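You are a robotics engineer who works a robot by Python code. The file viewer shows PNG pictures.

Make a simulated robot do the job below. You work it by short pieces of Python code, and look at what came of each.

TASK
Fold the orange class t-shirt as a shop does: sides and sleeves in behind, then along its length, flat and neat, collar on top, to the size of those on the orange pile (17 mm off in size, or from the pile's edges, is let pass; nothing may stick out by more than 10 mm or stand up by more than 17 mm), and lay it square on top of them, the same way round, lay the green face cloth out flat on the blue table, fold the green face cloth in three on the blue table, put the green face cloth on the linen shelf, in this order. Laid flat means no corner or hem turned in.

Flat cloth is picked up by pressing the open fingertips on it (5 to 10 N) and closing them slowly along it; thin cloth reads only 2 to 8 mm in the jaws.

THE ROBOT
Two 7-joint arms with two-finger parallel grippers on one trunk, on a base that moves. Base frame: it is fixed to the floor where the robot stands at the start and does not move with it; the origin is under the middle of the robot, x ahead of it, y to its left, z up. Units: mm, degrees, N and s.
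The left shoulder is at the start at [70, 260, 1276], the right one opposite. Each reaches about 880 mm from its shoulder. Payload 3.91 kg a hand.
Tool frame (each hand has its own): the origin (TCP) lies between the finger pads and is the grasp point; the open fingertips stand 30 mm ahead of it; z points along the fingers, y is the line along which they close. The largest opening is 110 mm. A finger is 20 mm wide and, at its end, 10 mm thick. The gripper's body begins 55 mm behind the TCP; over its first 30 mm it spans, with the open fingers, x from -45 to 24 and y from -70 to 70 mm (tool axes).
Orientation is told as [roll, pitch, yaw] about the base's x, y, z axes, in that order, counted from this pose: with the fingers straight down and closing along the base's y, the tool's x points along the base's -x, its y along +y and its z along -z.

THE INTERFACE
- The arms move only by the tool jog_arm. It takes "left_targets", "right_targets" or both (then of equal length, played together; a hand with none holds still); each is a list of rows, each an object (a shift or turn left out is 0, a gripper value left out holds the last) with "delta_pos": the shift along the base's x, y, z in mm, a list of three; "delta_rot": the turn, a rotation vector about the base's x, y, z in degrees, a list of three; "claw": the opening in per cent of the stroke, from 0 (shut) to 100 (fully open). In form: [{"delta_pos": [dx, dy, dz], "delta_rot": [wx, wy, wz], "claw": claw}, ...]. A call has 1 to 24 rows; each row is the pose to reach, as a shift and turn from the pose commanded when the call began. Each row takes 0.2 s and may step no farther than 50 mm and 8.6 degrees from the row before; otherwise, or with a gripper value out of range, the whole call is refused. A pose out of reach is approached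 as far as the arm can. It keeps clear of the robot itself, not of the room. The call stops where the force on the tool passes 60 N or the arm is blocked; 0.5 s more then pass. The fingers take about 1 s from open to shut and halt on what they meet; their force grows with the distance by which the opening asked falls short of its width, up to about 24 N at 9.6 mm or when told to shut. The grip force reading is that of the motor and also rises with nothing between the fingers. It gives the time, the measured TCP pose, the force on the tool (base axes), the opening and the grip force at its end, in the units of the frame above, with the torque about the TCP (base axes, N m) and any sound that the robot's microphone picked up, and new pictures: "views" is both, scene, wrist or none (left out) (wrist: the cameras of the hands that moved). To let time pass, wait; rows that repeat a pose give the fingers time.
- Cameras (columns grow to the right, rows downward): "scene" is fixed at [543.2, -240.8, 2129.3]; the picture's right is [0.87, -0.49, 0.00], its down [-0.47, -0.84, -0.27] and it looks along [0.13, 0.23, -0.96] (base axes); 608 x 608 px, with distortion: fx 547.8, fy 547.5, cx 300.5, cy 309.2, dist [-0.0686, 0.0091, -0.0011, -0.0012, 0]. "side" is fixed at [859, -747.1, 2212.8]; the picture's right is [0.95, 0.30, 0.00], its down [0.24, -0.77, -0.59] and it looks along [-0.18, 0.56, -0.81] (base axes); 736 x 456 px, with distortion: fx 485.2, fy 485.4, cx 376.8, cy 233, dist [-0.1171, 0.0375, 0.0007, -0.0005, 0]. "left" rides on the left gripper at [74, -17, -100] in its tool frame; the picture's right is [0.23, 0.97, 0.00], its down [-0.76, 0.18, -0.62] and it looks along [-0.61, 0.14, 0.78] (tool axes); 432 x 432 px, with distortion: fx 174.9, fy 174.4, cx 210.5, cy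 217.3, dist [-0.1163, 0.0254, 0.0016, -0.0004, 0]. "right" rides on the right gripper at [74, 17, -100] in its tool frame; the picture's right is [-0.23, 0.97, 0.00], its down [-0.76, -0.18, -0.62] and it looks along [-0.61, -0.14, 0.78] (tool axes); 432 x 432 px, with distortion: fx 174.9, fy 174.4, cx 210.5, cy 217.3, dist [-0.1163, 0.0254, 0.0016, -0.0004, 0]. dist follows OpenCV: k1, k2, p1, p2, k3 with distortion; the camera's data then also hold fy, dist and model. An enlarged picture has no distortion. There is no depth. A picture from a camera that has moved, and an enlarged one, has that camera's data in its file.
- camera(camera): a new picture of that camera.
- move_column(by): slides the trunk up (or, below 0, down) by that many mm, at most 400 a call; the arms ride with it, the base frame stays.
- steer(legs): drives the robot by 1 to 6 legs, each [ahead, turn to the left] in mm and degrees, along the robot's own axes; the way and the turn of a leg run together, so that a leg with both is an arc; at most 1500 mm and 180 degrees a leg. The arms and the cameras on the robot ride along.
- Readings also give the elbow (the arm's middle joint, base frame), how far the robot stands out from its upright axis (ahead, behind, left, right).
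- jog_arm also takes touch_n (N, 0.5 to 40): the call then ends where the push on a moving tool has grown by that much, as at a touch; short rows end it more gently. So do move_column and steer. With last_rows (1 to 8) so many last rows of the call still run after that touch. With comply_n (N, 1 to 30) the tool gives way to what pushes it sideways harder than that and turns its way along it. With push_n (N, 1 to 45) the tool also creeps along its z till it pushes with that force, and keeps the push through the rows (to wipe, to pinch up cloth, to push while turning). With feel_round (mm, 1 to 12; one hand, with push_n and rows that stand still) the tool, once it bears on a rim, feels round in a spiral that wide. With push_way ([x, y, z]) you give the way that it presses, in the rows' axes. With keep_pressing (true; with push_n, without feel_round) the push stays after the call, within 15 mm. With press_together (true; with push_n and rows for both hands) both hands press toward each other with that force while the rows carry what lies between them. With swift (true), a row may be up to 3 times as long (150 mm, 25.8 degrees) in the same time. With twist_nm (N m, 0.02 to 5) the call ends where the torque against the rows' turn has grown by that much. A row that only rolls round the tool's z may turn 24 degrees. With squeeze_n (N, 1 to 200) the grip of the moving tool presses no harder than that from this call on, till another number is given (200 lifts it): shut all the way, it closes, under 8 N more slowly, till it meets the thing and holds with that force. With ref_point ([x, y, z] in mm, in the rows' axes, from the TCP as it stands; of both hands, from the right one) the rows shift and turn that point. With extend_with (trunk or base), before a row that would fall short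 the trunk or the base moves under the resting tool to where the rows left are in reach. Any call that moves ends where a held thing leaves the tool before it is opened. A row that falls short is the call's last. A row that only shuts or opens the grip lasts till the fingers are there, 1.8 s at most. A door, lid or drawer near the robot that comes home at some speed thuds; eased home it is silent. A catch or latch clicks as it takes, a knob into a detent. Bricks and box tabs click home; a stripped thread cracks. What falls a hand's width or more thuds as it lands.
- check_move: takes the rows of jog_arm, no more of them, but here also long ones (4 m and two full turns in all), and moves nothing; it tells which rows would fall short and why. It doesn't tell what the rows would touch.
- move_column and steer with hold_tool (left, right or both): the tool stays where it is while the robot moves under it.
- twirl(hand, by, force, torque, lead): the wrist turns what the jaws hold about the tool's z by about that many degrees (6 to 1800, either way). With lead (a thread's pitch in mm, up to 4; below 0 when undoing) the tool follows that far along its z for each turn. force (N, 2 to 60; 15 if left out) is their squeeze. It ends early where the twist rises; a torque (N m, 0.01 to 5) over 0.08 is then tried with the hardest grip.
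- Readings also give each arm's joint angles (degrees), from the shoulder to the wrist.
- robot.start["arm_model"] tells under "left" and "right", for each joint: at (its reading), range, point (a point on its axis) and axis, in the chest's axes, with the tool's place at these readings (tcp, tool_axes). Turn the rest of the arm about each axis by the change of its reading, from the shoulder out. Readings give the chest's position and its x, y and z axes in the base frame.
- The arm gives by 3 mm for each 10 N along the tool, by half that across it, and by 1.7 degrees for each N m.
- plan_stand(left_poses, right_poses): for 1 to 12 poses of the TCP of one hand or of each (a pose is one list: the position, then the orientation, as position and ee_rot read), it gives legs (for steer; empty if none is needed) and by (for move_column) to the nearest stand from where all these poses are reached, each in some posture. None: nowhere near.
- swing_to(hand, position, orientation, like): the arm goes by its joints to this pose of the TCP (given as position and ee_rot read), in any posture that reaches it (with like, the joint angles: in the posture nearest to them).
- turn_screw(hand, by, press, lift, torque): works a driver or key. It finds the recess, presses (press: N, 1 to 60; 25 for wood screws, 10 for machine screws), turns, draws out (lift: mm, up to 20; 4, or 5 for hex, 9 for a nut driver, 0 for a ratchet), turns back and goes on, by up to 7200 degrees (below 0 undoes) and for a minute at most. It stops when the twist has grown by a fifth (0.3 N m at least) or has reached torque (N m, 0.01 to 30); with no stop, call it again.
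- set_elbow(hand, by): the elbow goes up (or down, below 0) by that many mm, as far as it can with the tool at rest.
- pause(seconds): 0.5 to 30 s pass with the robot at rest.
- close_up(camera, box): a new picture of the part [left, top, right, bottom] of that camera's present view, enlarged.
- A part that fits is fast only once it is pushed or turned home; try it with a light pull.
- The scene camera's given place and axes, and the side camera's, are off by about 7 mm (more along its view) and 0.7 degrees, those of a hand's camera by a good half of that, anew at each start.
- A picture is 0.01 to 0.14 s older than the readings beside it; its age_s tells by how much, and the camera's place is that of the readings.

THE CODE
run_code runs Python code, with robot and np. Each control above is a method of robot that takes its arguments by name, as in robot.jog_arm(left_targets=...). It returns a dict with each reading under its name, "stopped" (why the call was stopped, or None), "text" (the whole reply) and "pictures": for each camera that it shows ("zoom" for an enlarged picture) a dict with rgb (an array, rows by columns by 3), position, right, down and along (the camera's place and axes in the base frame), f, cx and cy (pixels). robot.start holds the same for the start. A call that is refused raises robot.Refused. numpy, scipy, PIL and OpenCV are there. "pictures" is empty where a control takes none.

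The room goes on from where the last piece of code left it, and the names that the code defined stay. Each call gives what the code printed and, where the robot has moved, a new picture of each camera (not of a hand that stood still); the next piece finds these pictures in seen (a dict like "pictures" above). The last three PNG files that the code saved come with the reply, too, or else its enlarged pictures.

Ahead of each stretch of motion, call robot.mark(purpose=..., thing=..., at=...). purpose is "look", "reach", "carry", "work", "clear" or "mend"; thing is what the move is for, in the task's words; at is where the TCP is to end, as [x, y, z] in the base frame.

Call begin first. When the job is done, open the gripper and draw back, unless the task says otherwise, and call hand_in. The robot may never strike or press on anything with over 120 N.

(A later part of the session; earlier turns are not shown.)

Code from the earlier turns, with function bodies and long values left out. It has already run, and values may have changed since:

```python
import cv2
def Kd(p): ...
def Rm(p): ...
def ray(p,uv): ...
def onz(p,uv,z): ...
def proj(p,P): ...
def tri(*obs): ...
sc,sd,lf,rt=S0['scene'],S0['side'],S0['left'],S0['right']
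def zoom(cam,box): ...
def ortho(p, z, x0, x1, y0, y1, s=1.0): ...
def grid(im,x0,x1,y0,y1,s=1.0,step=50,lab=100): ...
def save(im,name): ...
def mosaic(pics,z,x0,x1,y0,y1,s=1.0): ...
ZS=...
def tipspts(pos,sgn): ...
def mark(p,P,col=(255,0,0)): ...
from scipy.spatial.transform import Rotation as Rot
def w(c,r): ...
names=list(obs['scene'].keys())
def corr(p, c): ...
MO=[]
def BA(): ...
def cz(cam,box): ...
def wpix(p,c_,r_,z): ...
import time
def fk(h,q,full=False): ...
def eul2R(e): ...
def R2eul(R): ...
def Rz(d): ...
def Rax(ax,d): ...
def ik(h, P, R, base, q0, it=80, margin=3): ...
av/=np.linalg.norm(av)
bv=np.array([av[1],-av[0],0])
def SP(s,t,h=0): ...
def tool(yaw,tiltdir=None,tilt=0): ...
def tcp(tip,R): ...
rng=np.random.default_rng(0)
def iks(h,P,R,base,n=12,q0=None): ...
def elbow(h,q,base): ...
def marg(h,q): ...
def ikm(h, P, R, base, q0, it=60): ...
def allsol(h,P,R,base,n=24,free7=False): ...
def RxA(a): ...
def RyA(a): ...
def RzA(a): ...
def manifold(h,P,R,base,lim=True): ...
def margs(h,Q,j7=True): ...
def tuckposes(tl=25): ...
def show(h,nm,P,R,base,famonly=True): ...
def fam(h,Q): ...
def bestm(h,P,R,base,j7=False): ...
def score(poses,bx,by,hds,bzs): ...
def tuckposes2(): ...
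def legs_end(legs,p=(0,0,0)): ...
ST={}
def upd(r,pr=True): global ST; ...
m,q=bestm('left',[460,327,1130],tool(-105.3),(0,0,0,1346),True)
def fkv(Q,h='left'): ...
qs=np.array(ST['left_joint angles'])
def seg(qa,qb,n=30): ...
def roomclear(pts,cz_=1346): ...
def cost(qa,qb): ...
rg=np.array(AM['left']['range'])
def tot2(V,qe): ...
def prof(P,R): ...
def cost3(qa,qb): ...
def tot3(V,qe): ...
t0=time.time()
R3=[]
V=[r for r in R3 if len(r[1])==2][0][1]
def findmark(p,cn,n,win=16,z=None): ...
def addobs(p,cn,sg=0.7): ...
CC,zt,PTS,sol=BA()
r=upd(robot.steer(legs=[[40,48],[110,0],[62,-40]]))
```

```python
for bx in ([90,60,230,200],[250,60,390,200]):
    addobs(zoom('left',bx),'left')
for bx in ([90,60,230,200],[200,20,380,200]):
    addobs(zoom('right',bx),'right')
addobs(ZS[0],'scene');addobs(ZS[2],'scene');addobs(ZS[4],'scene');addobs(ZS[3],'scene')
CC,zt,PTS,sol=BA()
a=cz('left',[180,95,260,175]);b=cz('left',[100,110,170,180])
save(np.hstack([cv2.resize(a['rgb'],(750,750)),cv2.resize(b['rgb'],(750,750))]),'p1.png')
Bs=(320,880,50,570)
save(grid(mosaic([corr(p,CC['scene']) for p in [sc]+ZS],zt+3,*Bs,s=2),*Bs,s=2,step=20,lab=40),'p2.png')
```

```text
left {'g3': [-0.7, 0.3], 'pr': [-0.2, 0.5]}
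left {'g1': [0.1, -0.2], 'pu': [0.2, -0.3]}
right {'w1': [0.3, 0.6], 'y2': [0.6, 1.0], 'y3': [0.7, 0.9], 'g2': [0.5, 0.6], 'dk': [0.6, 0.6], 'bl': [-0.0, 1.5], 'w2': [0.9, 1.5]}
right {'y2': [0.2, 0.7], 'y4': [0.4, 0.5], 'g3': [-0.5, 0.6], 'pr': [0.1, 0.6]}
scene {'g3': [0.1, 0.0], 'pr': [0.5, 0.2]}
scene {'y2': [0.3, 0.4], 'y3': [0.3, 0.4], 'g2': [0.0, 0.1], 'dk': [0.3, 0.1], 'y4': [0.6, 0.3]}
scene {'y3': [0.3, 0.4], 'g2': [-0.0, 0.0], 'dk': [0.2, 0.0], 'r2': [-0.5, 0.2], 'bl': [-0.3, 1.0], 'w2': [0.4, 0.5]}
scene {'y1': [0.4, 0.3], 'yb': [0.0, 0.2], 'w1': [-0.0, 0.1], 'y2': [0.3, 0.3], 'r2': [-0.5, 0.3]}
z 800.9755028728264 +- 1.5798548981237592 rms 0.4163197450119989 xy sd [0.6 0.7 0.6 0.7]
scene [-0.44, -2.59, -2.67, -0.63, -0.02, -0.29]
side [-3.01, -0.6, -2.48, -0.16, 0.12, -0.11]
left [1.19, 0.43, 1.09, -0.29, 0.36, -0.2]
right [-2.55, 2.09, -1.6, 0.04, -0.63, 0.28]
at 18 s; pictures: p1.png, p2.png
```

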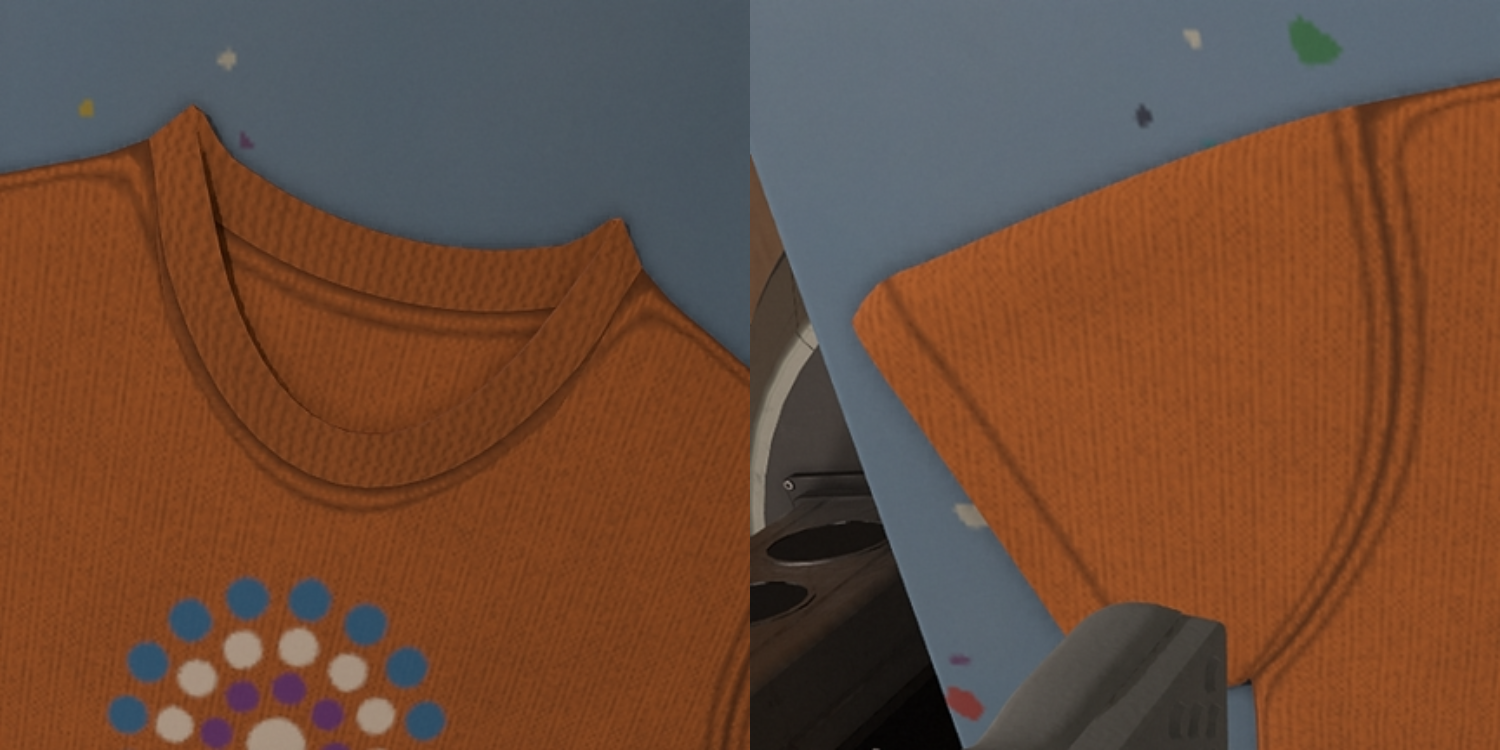

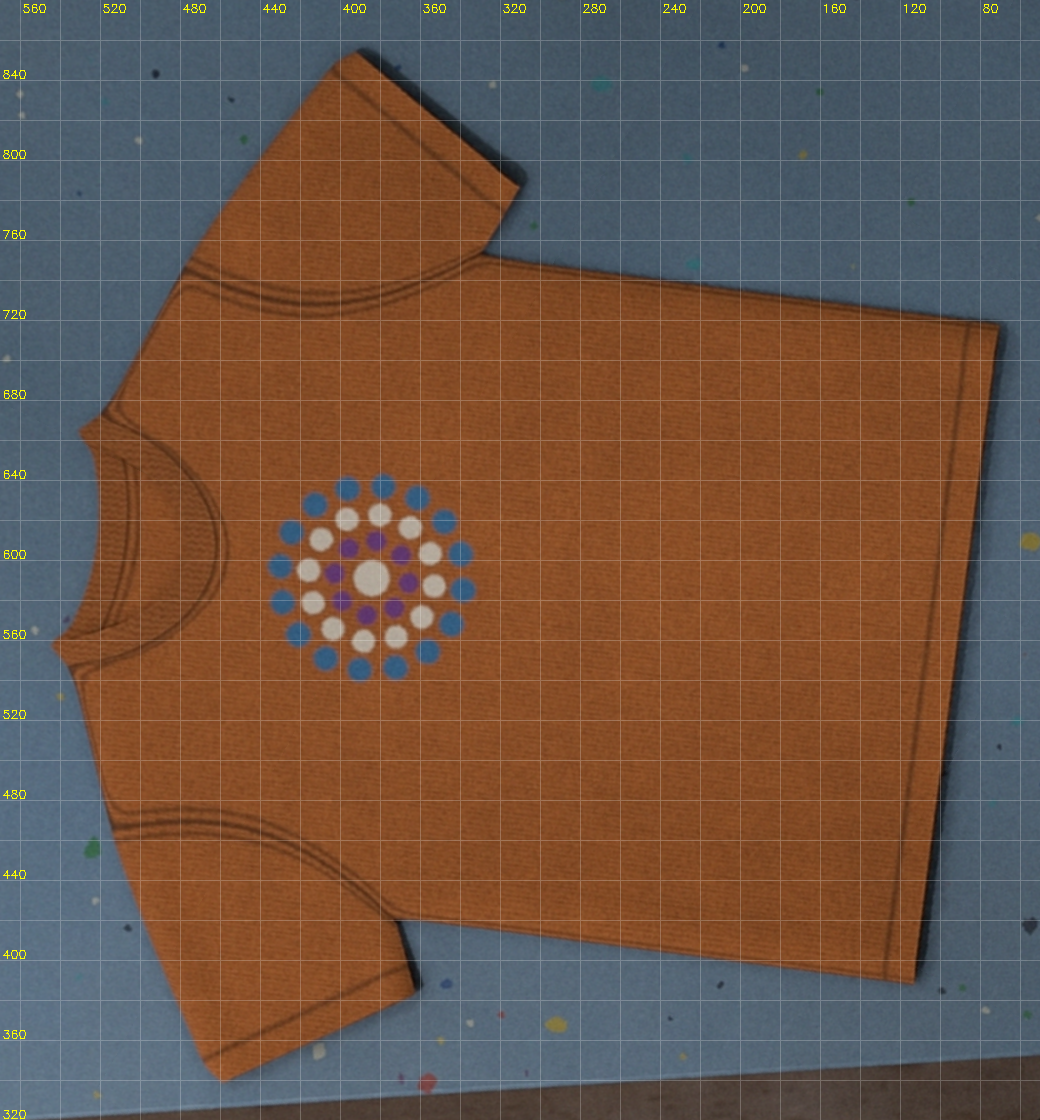

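```python
H=np.array([553,91.8,0]);ZTAB=801.
from scipy.spatial.transform import Slerp
from scipy.interpolate import CubicSpline,PchipInterpolator
def cur(h): return np.array(ST[h+'_position'],float),eul2R(ST[h+'_ee_rot'])
def tip(h): P,R=cur(h);return P+30*R[:,2]
def path(h,wps,n,claw=None,ease=True):
    # wps: [(P,R),...] after the present pose; smooth curve in n rows; claw: list or (a,b)
    P0,R0_=cur(h);Ps=np.array([P0]+[w_[0] for w_ in wps]);Rs=[R0_]+[w_[1] for w_ in wps]
    d=np.linalg.norm(np.diff(Ps,axis=0),axis=1)
    ang=np.array([np.degrees(Rot.from_matrix(b_@a_.T).magnitude()) for a_,b_ in zip(Rs[:-1],Rs[1:])])
    u=np.r_[0,np.cumsum(np.maximum(np.maximum(d,5*ang),1e-3))];u/=u[-1]
    t=np.arange(1,n+1)/n
    if ease:
        v=np.minimum(1,np.minimum(np.arange(n)+1,n-np.arange(n))/2.5);t=np.cumsum(v)/v.sum()
    t=np.clip(t,0,1)
    P=PchipInterpolator(u,Ps)(t);R=Slerp(u,Rot.from_matrix(Rs))(t).as_matrix()
    if claw is None:cl=[None]*n
    elif len(claw)==2 and n!=2:cl=list(np.linspace(claw[0],claw[1],n+1)[1:])
    else:cl=list(claw)
    return list(zip(P,R,cl))
def rows(h,pl,org=None):
    P0,R0_=cur(h) if org is None else org;out=[]
    for P,R,c in pl:
        d={'delta_pos':[round(float(x),2) for x in P-P0],'delta_rot':[round(float(x),2) for x in np.degrees(Rot.from_matrix(R@R0_.T).as_rotvec())]}
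        if c is not None:d['claw']=float(np.clip(c,0,100))
        out.append(d)
    return out
def kw(L,Rr):
    k={}
    if L is not None:k['left_targets']=rows('left',L)
    if Rr is not None:k['right_targets']=rows('right',Rr)
    return k
def chk(L=None,Rr=None):
    r=robot.check_move(**kw(L,Rr));print(r['text']);return r
def go(L=None,Rr=None,**k): return upd(robot.jog_arm(**kw(L,Rr),**k))
RT=tool(-97.3);SS=408;SH=14;TF=92
L=path('left',[(tcp(SP(SS,-TF,90),RT),RT),(tcp(SP(SS,-TF,14),RT),RT)],18,claw=[100]*5+[37]*13)
Rr=path('right',[(np.array([520,105,1130.]),tool(-55)),(tcp(SP(SH,-TF,100),RT),RT),(tcp(SP(SH,-TF,14),RT),RT)],18,claw=[100]*5+[37]*13)
chk(L,Rr)
print(np.diff([p[0] for p in Rr],axis=0).round(0)[:,2])
```

```text
every row is in reach
[-23. -29. -30. -31. -31. -32. -32. -33. -33. -34. -35. -35. -36. -36.
 -37. -30. -15.]
at 18 s; pictures: scene, side
```

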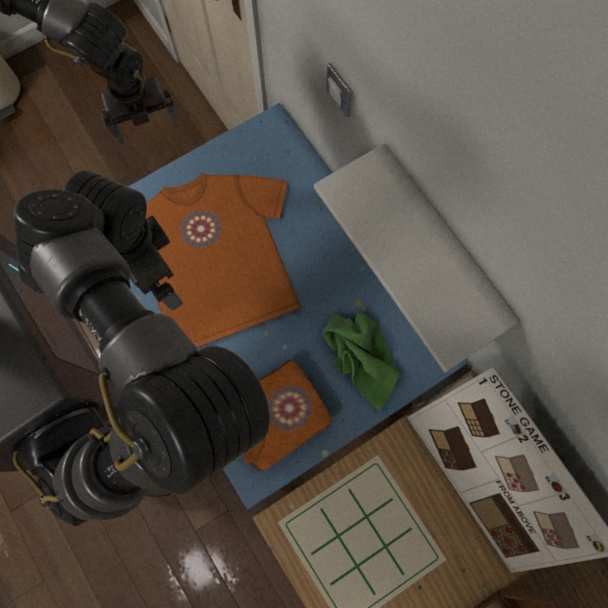

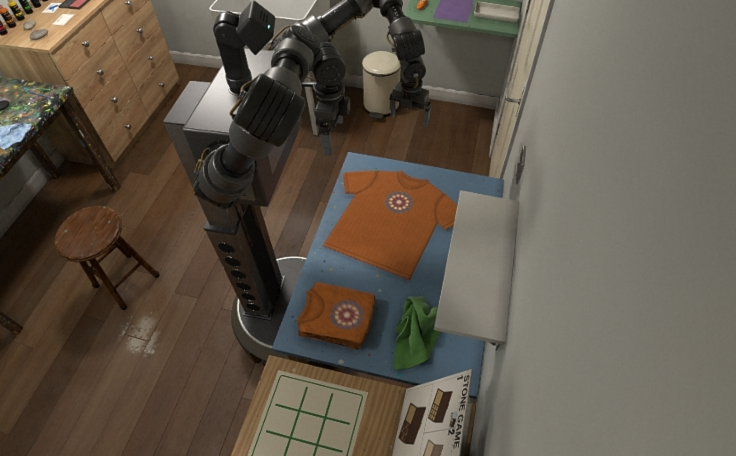

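```python
robot.mark(purpose='reach',thing='orange class t-shirt, near fold line',at=tcp(SP(SS,-TF,3),RT).tolist())
r=go(L,Rr)
print(tcp(SP(SS,-TF,14),RT),tcp(SP(SH,-TF,14),RT),r['left_elbow'],r['right_elbow'])
a=cz('left',[130,90,290,250]);b=cz('right',[130,90,290,250])
save(np.hstack([mark(a,[SP(SS,-TF,3),SP(SS,-TF+20,3),SP(SS,-TF-20,3)]),mark(b,[SP(SH,-TF,3),SP(0,-TF,3)])]),'p1.png')
```

```text
left [515.3, 508.1, 844.4] [-0.2, 0.1, -97.5] F [0.0, 0.1, 0.7] open 40.6 g 0.0 q [74.4, 46.0, -121.5, 105.7, -50.8, -21.1, 40.7]
right [465.2, 117.0, 844.4] [0.0, 0.0, -97.3] F [0.3, 0.3, 0.0] open 40.3 g 0.1 q [73.6, -3.9, -127.8, 108.7, -59.5, -26.7, -54.8]
t 21.8 base [163.9, 122.2, 6.9] chest [164.5, 124.2, 1346.8]
[514.  508.2 845. ] [463.5 117.5 845. ] [435.0, 676.0, 1256.0] [612.0, -31.0, 1223.0]
at 22 s; pictures: scene, right, left, side, p1.png
```

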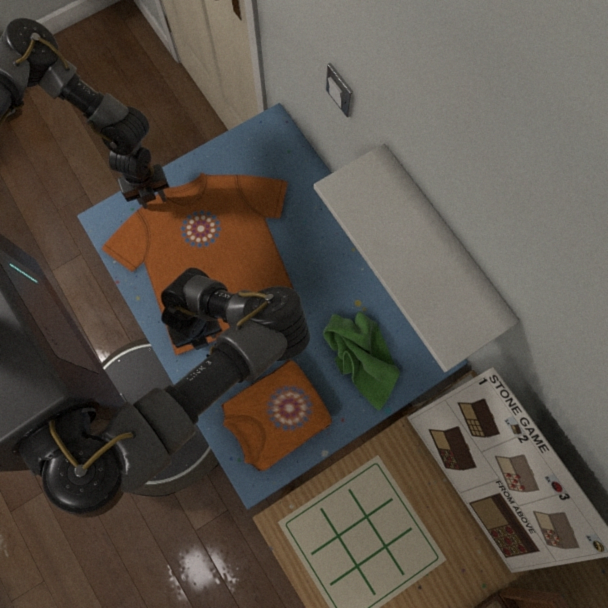

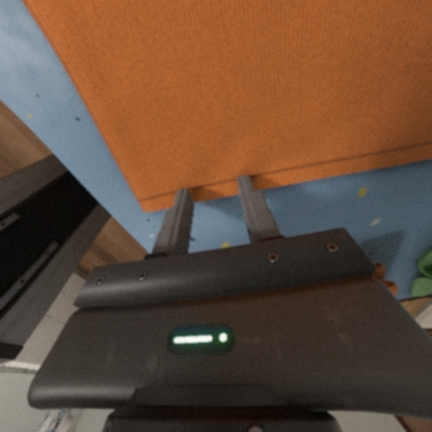

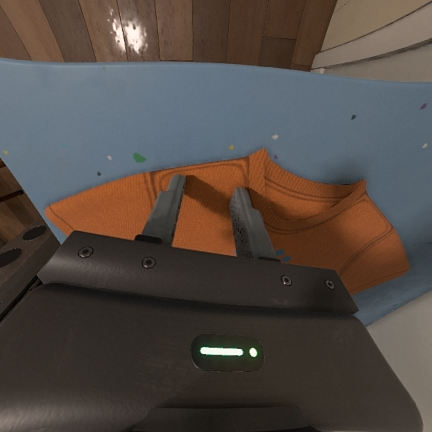

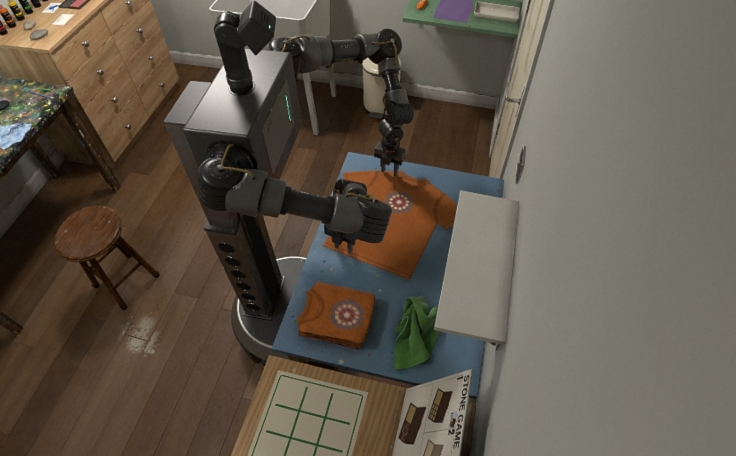

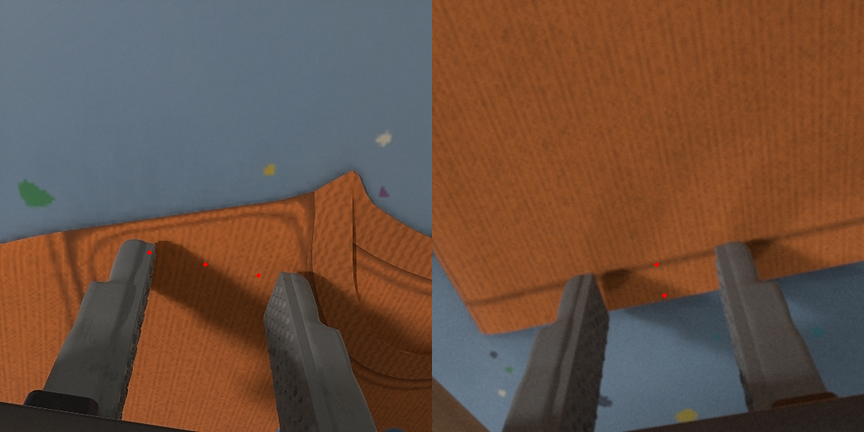

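```python
def lin(h,d,n,claw=None,hold=0):
    P,R=cur(h);d=np.array(d,float)
    cl=[None]*(n+hold) if claw is None else list(claw)
    return [(P+d*min(1,(i+1)/n),R,cl[i]) for i in range(n+hold)]
r=go(lin('left',[-1.2,0,-4],2,hold=4),lin('right',[-1.5,0.4,-4],2,hold=4),push_n=7);print(r['text'])
```

```text
left [513.7, 508.2, 832.7] [0.0, 0.1, -97.5] F [-0.3, 1.3, 6.8] open 40.6 g 0.0 q [72.7, 45.5, -121.5, 103.9, -49.2, -21.5, 39.3]
right [463.5, 118.1, 832.7] [0.0, 0.0, -97.3] F [0.5, -0.4, 7.1] open 40.3 g 0.1 q [72.1, -4.1, -128.5, 106.6, -58.5, -27.2, -56.5]
t 23.2 base [163.9, 122.2, 6.9] chest [163.3, 123.7, 1347.1]
time: 23.2
left_position: [513.7, 508.2, 832.7]
left_ee_rot: [0.0, 0.1, -97.5]
left_force: [-0.3, 1.3, 6.8]
left_mean force: [0.12, 0.52, 2.69]
left_wrist_torque: [-0.01, -0.02, 0.01]
left_opening: 40.6
left_grasp_force: 0.0
left_joint angles: [72.7, 45.5, -121.5, 103.9, -49.2, -21.5, 39.3]
left_elbow: [434.0, 673.0, 1247.0]
right_position: [463.5, 118.1, 832.7]
right_ee_rot: [0.0, 0.0, -97.3]
right_force: [0.5, -0.4, 7.1]
right_mean force: [0.39, -0.09, 3.18]
right_wrist_torque: [-0.06, 0.03, 0.01]
right_opening: 40.3
right_grasp_force: 0.1
right_joint angles: [72.1, -4.1, -128.5, 106.6, -58.5, -27.2, -56.5]
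right_elbow: [609.0, -31.0, 1213.0]
left joints allow a turn about the tool's z of: [220.0, -140.0]
right joints allow a turn about the tool's z of: [230.0, -120.0]
trunk travel left (down, up): [-857.0, 83.0]
robot x, y, heading: [163.9, 122.2, 6.9]
stands out: [500.0, 280.0, 590.0, 320.0]
chest position: [163.3, 123.7, 1347.1]
chest axes: [[0.9923, 0.1242, 0.0008], [-0.1242, 0.9923, 0.0001], [-0.0007, -0.0002, 1.0]]
at 23 s; pictures: scene, right, left, side
```

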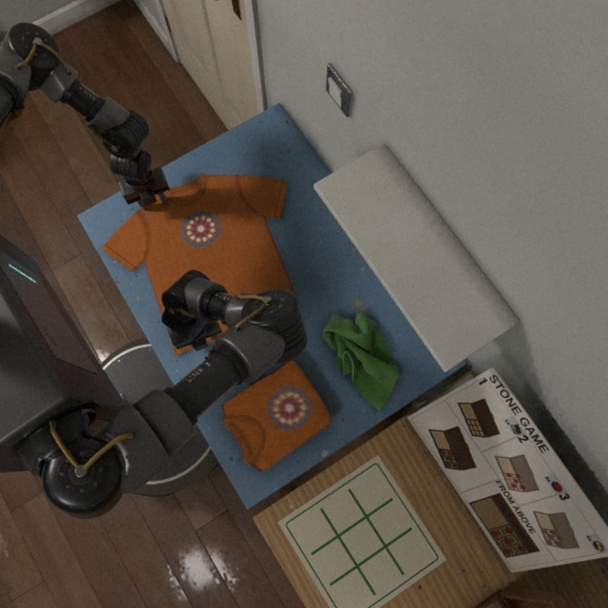

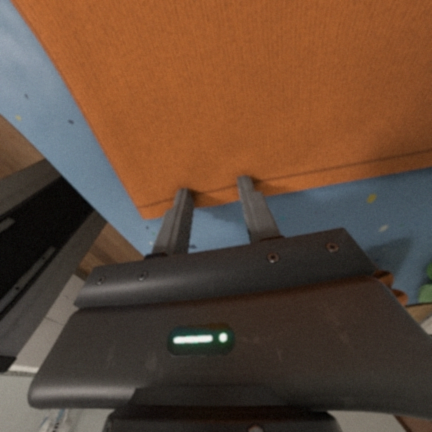

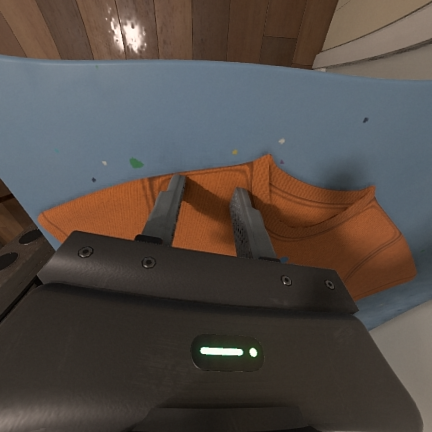

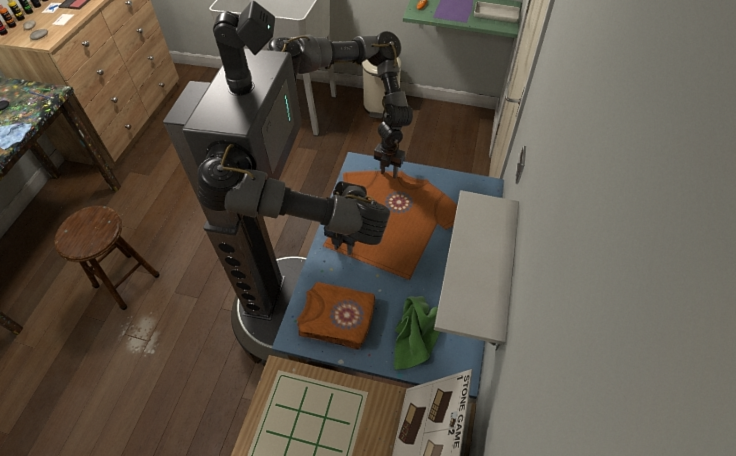

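```python
robot.mark(purpose='work',thing='orange class t-shirt, near side and sleeve',at=tcp(SP(SS,-75,3),RT).tolist())
cl=list(np.linspace(37,0,11)[1:])+[0,0]
def pinchrows(h,d,cl,nmove):
    P,R=cur(h);return [(P+np.array(d)*min(1,(i+1)/nmove),R,c) for i,c in enumerate(cl)]
r=go(pinchrows('left',17*bv,cl,9),pinchrows('right',17*bv,cl,9),push_n=7)
a=cz('left',[130,100,290,260]);b=cz('right',[130,100,290,260]);c=cz('side',[300,210,400,280])
save(np.hstack([a['rgb'],b['rgb']]),'p1.png');save(c['rgb'],'p2.png')
```

```text
left [530.3, 505.6, 832.9] [0.2, -0.1, -97.4] F [-0.8, -1.0, 4.6] open 4.5 g 4.8 q [72.9, 44.2, -120.3, 101.3, -49.8, -19.7, 38.8]
right [479.2, 115.8, 832.8] [0.0, 0.2, -97.0] F [-0.4, 0.7, 8.9] open 5.3 g 4.1 q [72.9, -2.5, -128.2, 105.3, -57.4, -25.9, -59.8]
t 30.8 base [163.9, 122.2, 6.9] chest [163.2, 123.7, 1346.9]
at 31 s; pictures: scene, right, left, side, p1.png, p2.png
```

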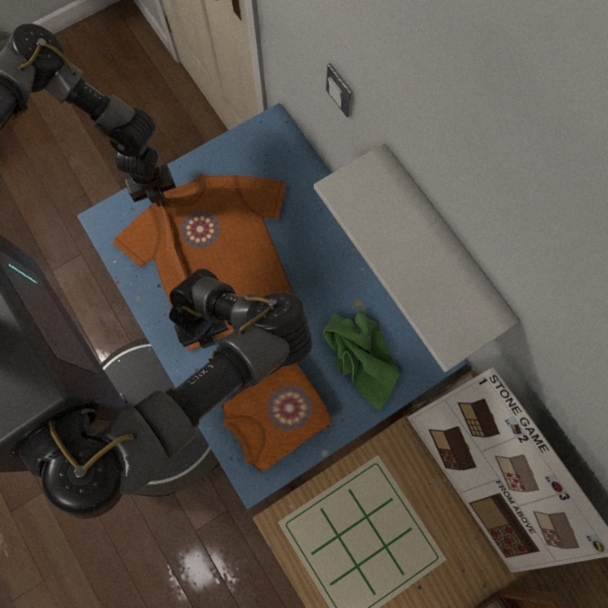

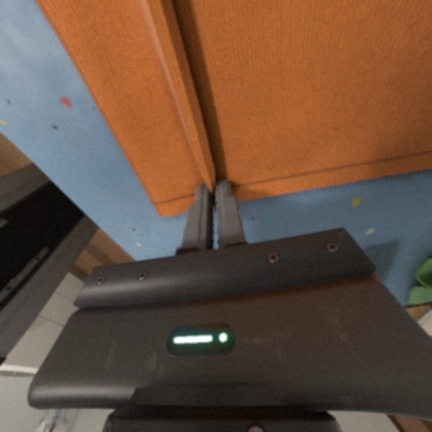

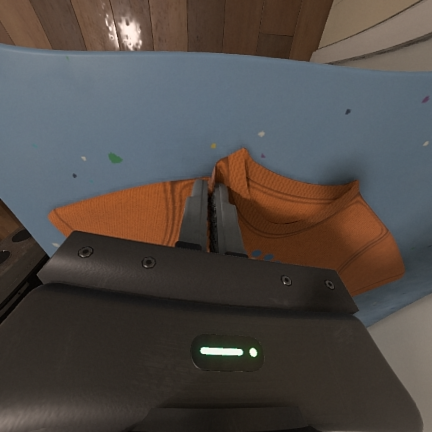

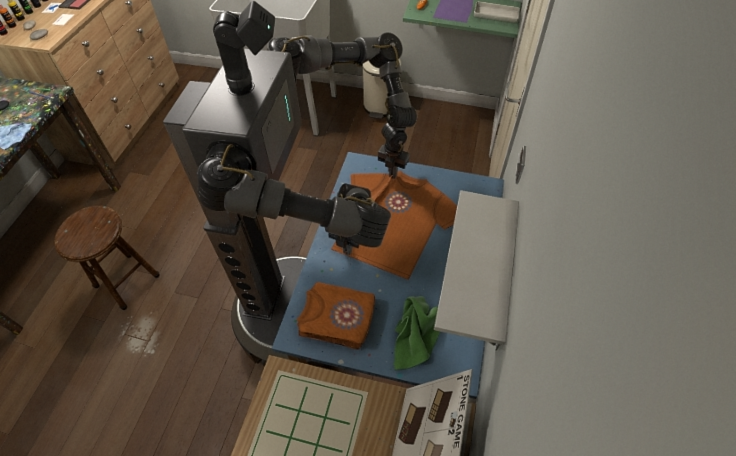

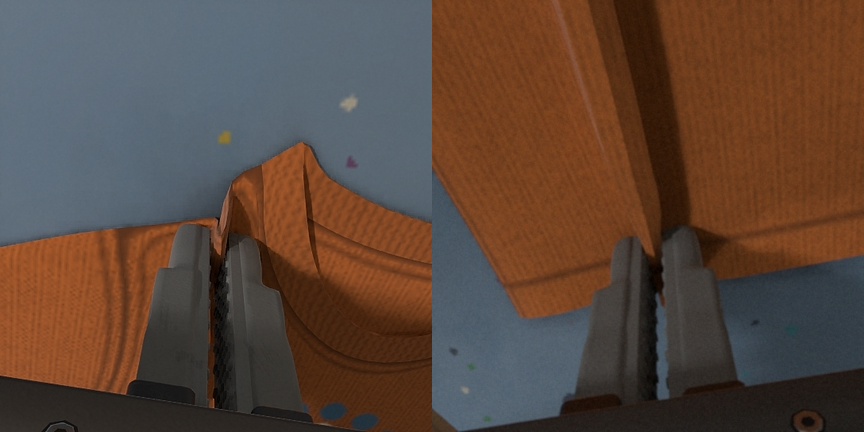

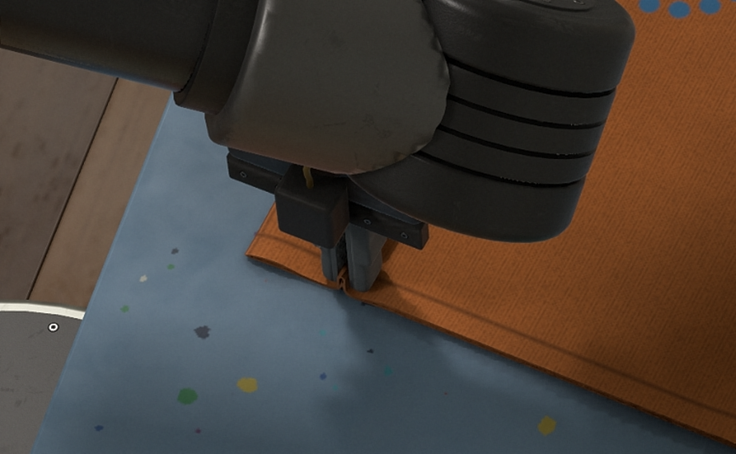

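```python
print(r['text'])
c=cz('side',[326,236,366,261]);save(c['rgb'],'p2.png')
a=cz('scene',[100,160,240,300]);save(a['rgb'],'p1.png')
```

```text
time: 30.8
left_position: [530.3, 505.6, 832.9]
left_ee_rot: [0.2, -0.1, -97.4]
left_force: [-0.8, -1.0, 4.6]
left_mean force: [-1.15, 0.03, 6.98]
left_wrist_torque: [-0.03, 0.09, -0.02]
left_opening: 4.5
left_grasp_force: 4.8
left_joint angles: [72.9, 44.2, -120.3, 101.3, -49.8, -19.7, 38.8]
left_elbow: [441.0, 667.0, 1247.0]
right_position: [479.2, 115.8, 832.8]
right_ee_rot: [0.0, 0.2, -97.0]
right_force: [-0.4, 0.7, 8.9]
right_mean force: [-0.23, 0.76, 7.1]
right_wrist_torque: [-0.04, 0.0, -0.01]
right_opening: 5.3
right_grasp_force: 4.1
right_joint angles: [72.9, -2.5, -128.2, 105.3, -57.4, -25.9, -59.8]
right_elbow: [613.0, -41.0, 1218.0]
left joints allow a turn about the tool's z of: [220.0, -140.0]
right joints allow a turn about the tool's z of: [240.0, -120.0]
trunk travel left (down, up): [-857.0, 83.0]
robot x, y, heading: [163.9, 122.2, 6.9]
stands out: [500.0, 280.0, 590.0, 330.0]
chest position: [163.2, 123.7, 1346.9]
chest axes: [[0.9923, 0.1242, 0.0009], [-0.1242, 0.9923, 0.0001], [-0.0009, -0.0002, 1.0]]
at 31 s; pictures: p2.png, p1.png
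```

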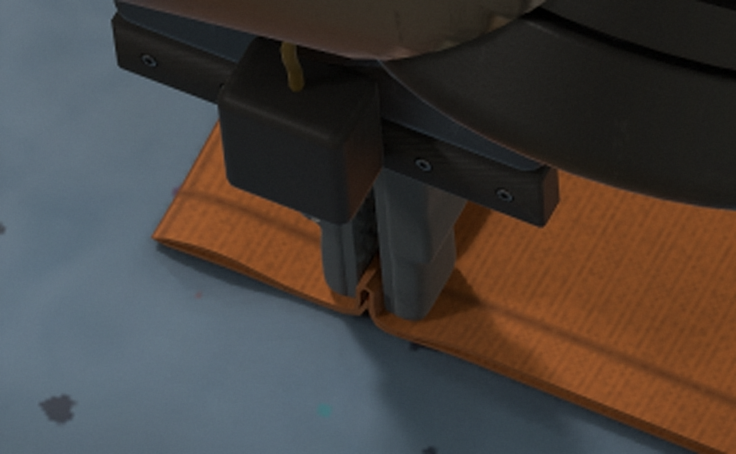

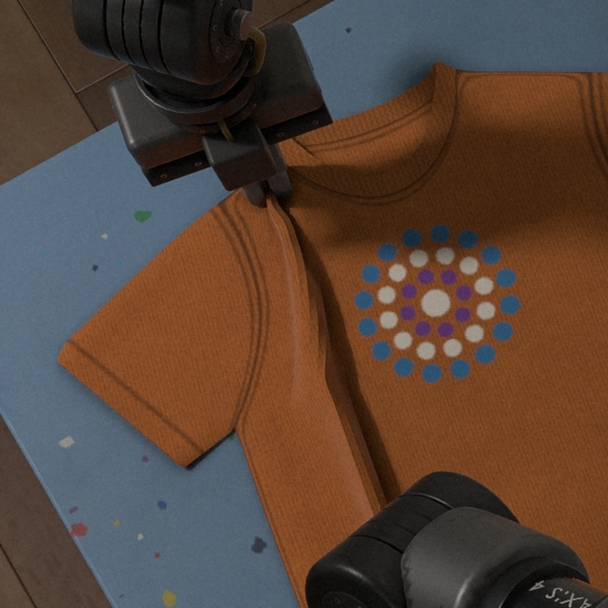

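```python
def both(wp,n,claw=None,R=None):
    # wp: list of (t,h,tiltdir*tilt)
    out=[]
    for h,s in (('left',SS),('right',SH)):
        w_=[]
        for t,hh,tl in wp:
            Rr_=tool(-97.3,bv,tl);w_.append((tcp(SP(s,t,hh),Rr_),Rr_))
        out.append(path(h,w_,n,claw=claw))
    return out
L,Rr=both([(-66,24,0),(8,105,0),(80,180,0)],13,claw=[0]*13)
chk(L,Rr)
r=go(L,Rr)
a=cz('left',[110,80,330,300]);b=cz('right',[110,60,330,280]);c=cz('side',[300,130,500,290])
save(np.hstack([a['rgb'],b['rgb']]),'p1.png');save(c['rgb'],'p2.png');save(cz('scene',[100,130,320,350])['rgb'],'p3.png')
```

```text
every row is in reach
left [684.6, 486.0, 1008.3] [-0.3, 0.0, -97.4] F [-0.3, -0.2, 0.1] open 4.2 g 4.5 q [94.2, 33.5, -113.3, 87.9, -69.3, 4.5, 39.8]
right [635.0, 94.9, 1008.5] [-0.1, 0.2, -97.5] F [0.6, 0.6, -0.5] open 5.0 g 2.9 q [98.1, 9.6, -117.7, 105.8, -62.4, 0.8, -71.0]
t 33.9 base [163.9, 122.2, 6.9] chest [164.4, 124.1, 1343.8]
at 35 s; pictures: scene, right, left, side, p1.png, p2.png, p3.png
```

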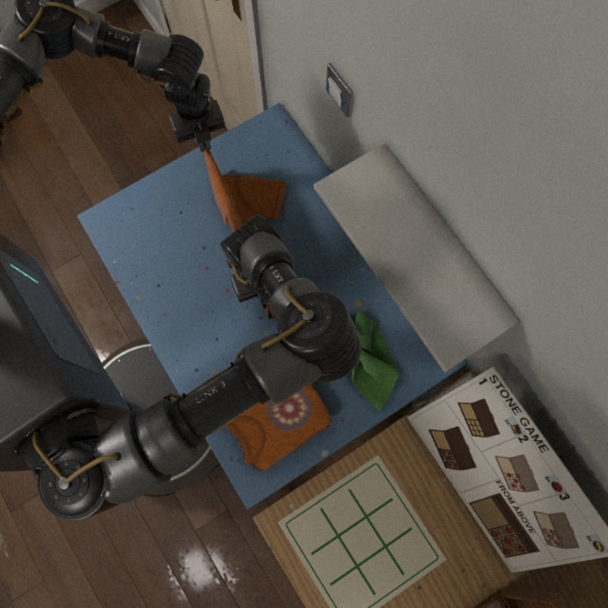

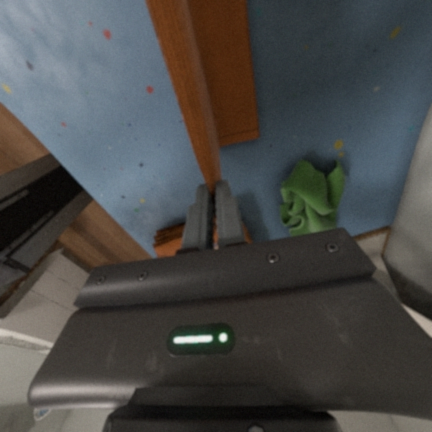

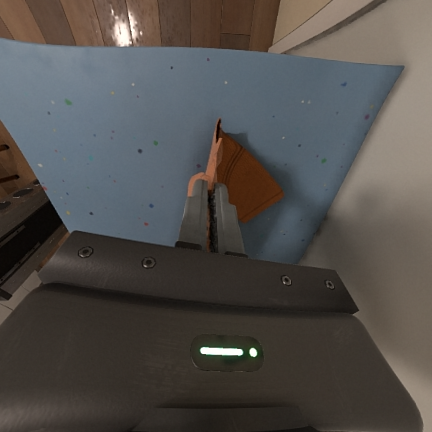

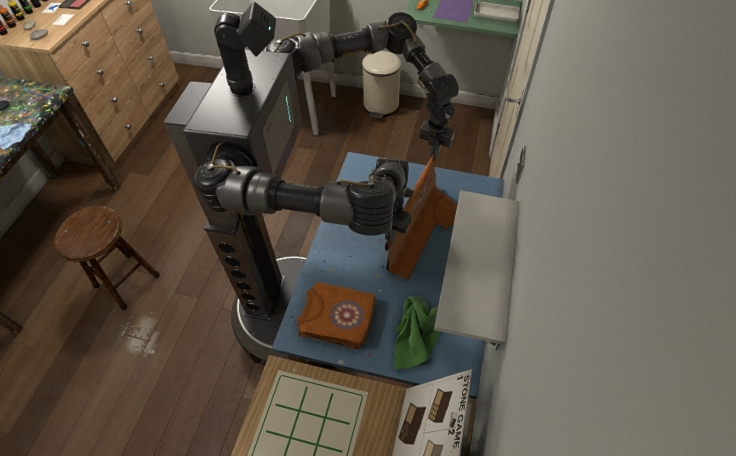

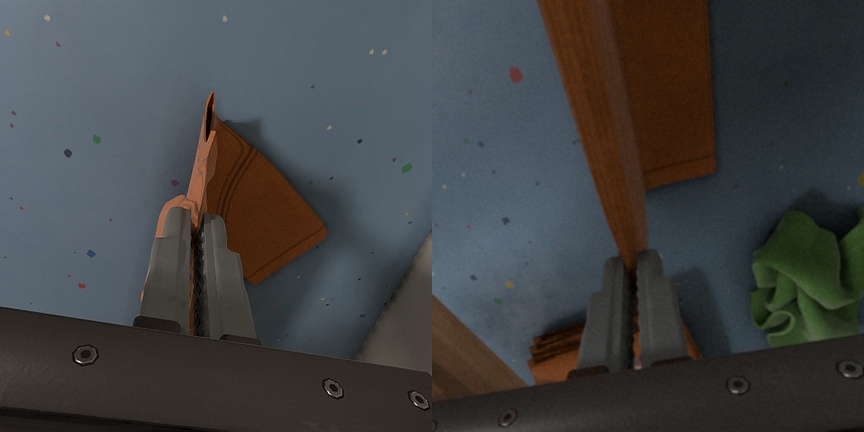

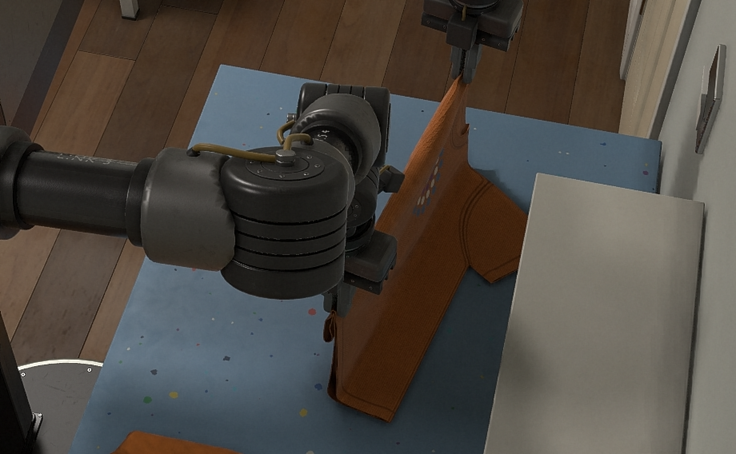

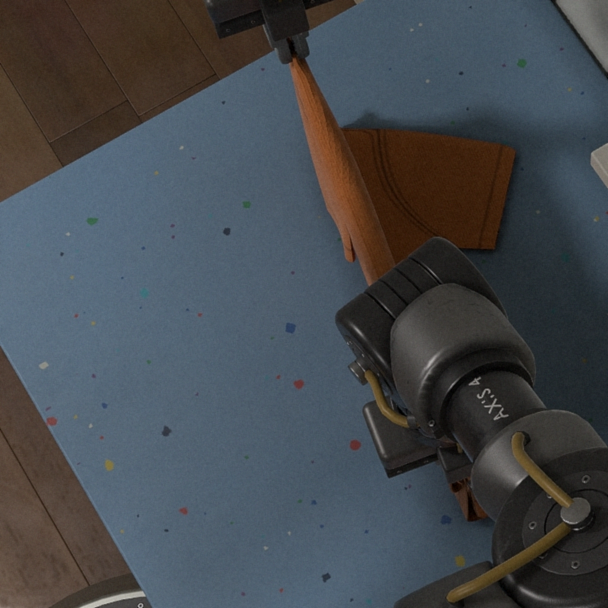

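```python
def st(X): X=np.array(X)-H;return np.array([X@av,X@bv,X[2]-ZTAB])
def ons(p,uv,s):
    o,v=ray(p,uv);return st(o+v*(s-(o-H)@av)/(v@av))
z3=cz('scene',[200,190,260,250]);z4=cz('side',[365,225,425,285])
print(ons(cz('scene',[100,130,320,350]),(350,261),336))
save(z3['rgb'],'p1.png');save(z4['rgb'],'p2.png')
```

```text
[ 336.    69.4 -108.4]
at 35 s; pictures: p1.png, p2.png
```

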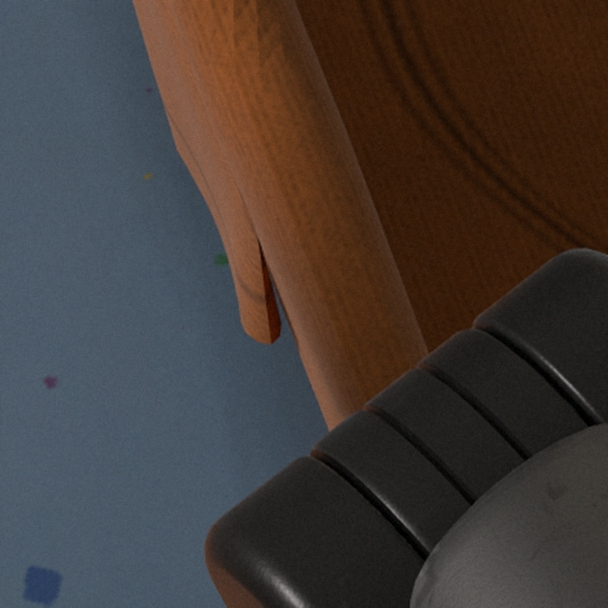

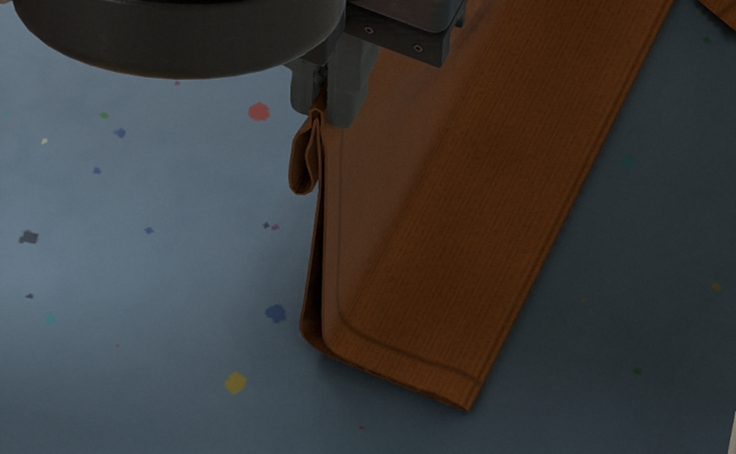

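```python
L,Rr=both([(78,163,0),(55,144,0),(5,96,-3)],9)
r=go(L,Rr)
a=cz('left',[110,60,330,280]);c=cz('side',[320,170,480,290])
save(a['rgb'],'p1.png');save(c['rgb'],'p2.png');save(cz('scene',[130,140,300,310])['rgb'],'p3.png')
```

```text
left [608.7, 496.6, 927.3] [3.1, -0.1, -96.9] F [-0.1, -0.4, 0.5] open 4.2 g 4.8 q [84.9, 42.1, -115.9, 101.6, -59.5, -11.4, 43.5]
right [558.3, 105.9, 927.1] [2.9, -0.5, -97.5] F [0.2, 0.4, -0.1] open 5.0 g 3.5 q [87.1, 2.5, -122.1, 110.8, -62.4, -16.0, -59.3]
t 37.2 base [163.9, 122.2, 6.9] chest [164.4, 124.2, 1346.8]
at 38 s; pictures: scene, right, left, side, p1.png, p2.png, p3.png
```

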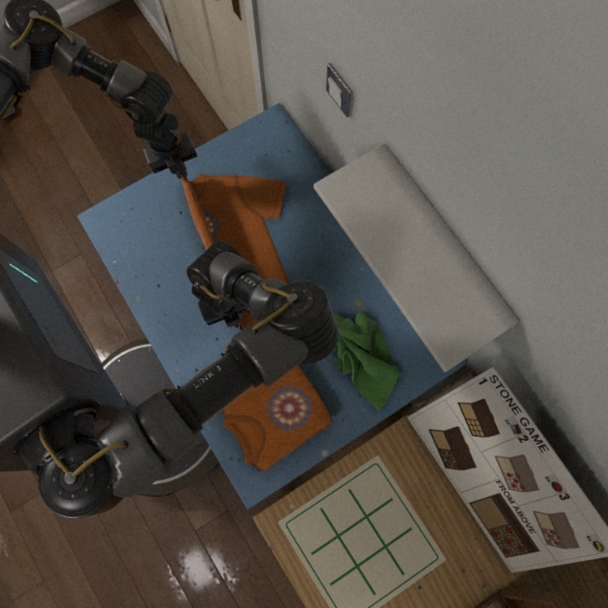

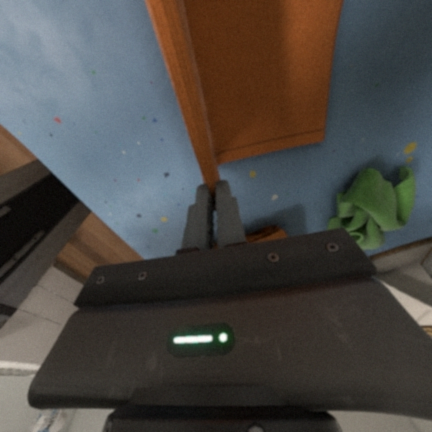

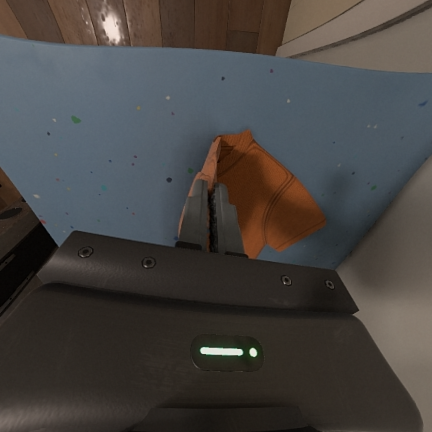

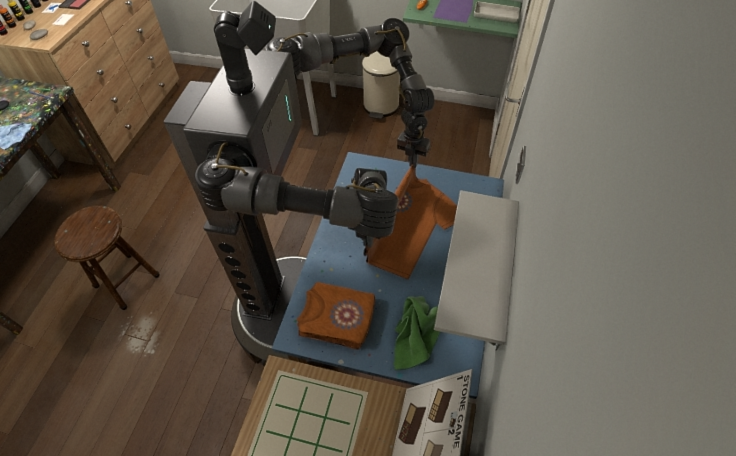

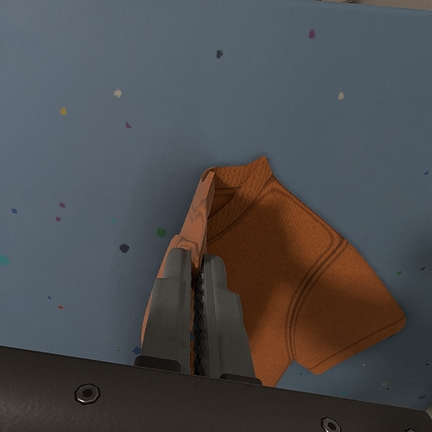

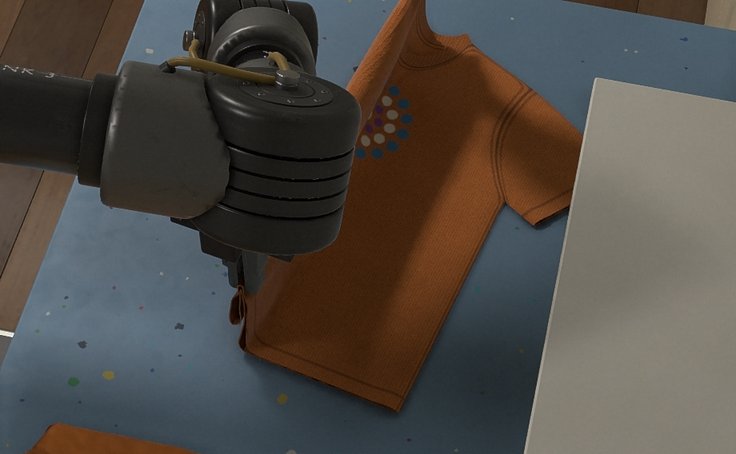

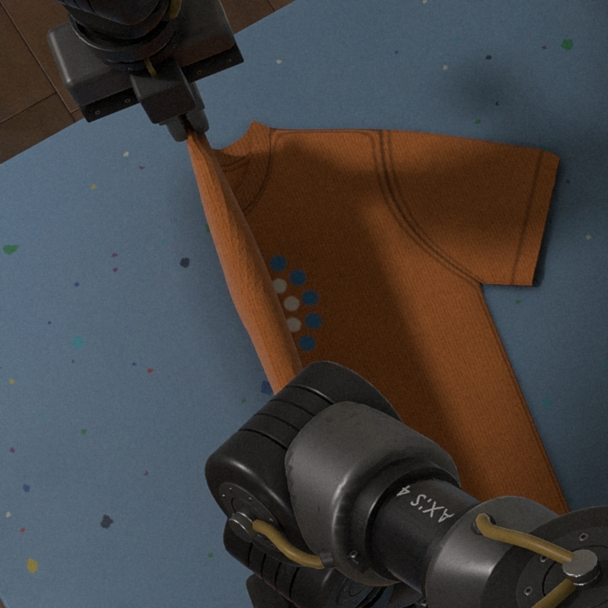

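```python
L,Rr=both([(-22,57,-6),(-48,36,-10),(-72,16,-14),(-83,9,-15)],10)
chk(L,Rr)
r=go(L,Rr)
a=cz('left',[110,80,330,300]);b=cz('right',[110,60,330,280]);c=cz('side',[310,220,410,290])
save(np.hstack([a['rgb'],b['rgb']]),'p1.png');save(c['rgb'],'p2.png');save(cz('scene',[110,150,310,350])['rgb'],'p3.png')
```

```text
every row is in reach
left [515.9, 508.4, 839.1] [14.9, 0.0, -97.3] F [0.2, 0.2, 0.4] open 4.5 g 5.2 q [68.5, 53.8, -120.7, 112.0, -32.5, -36.3, 28.2]
right [465.3, 117.5, 838.7] [15.2, 0.0, -97.2] F [-0.1, 0.4, 0.3] open 5.0 g 2.7 q [70.9, -14.2, -133.5, 109.3, -72.7, -39.4, -35.3]
t 40.1 base [163.9, 122.2, 6.9] chest [164.4, 124.2, 1346.3]
at 40 s; pictures: scene, right, left, side, p1.png, p2.png, p3.png
```

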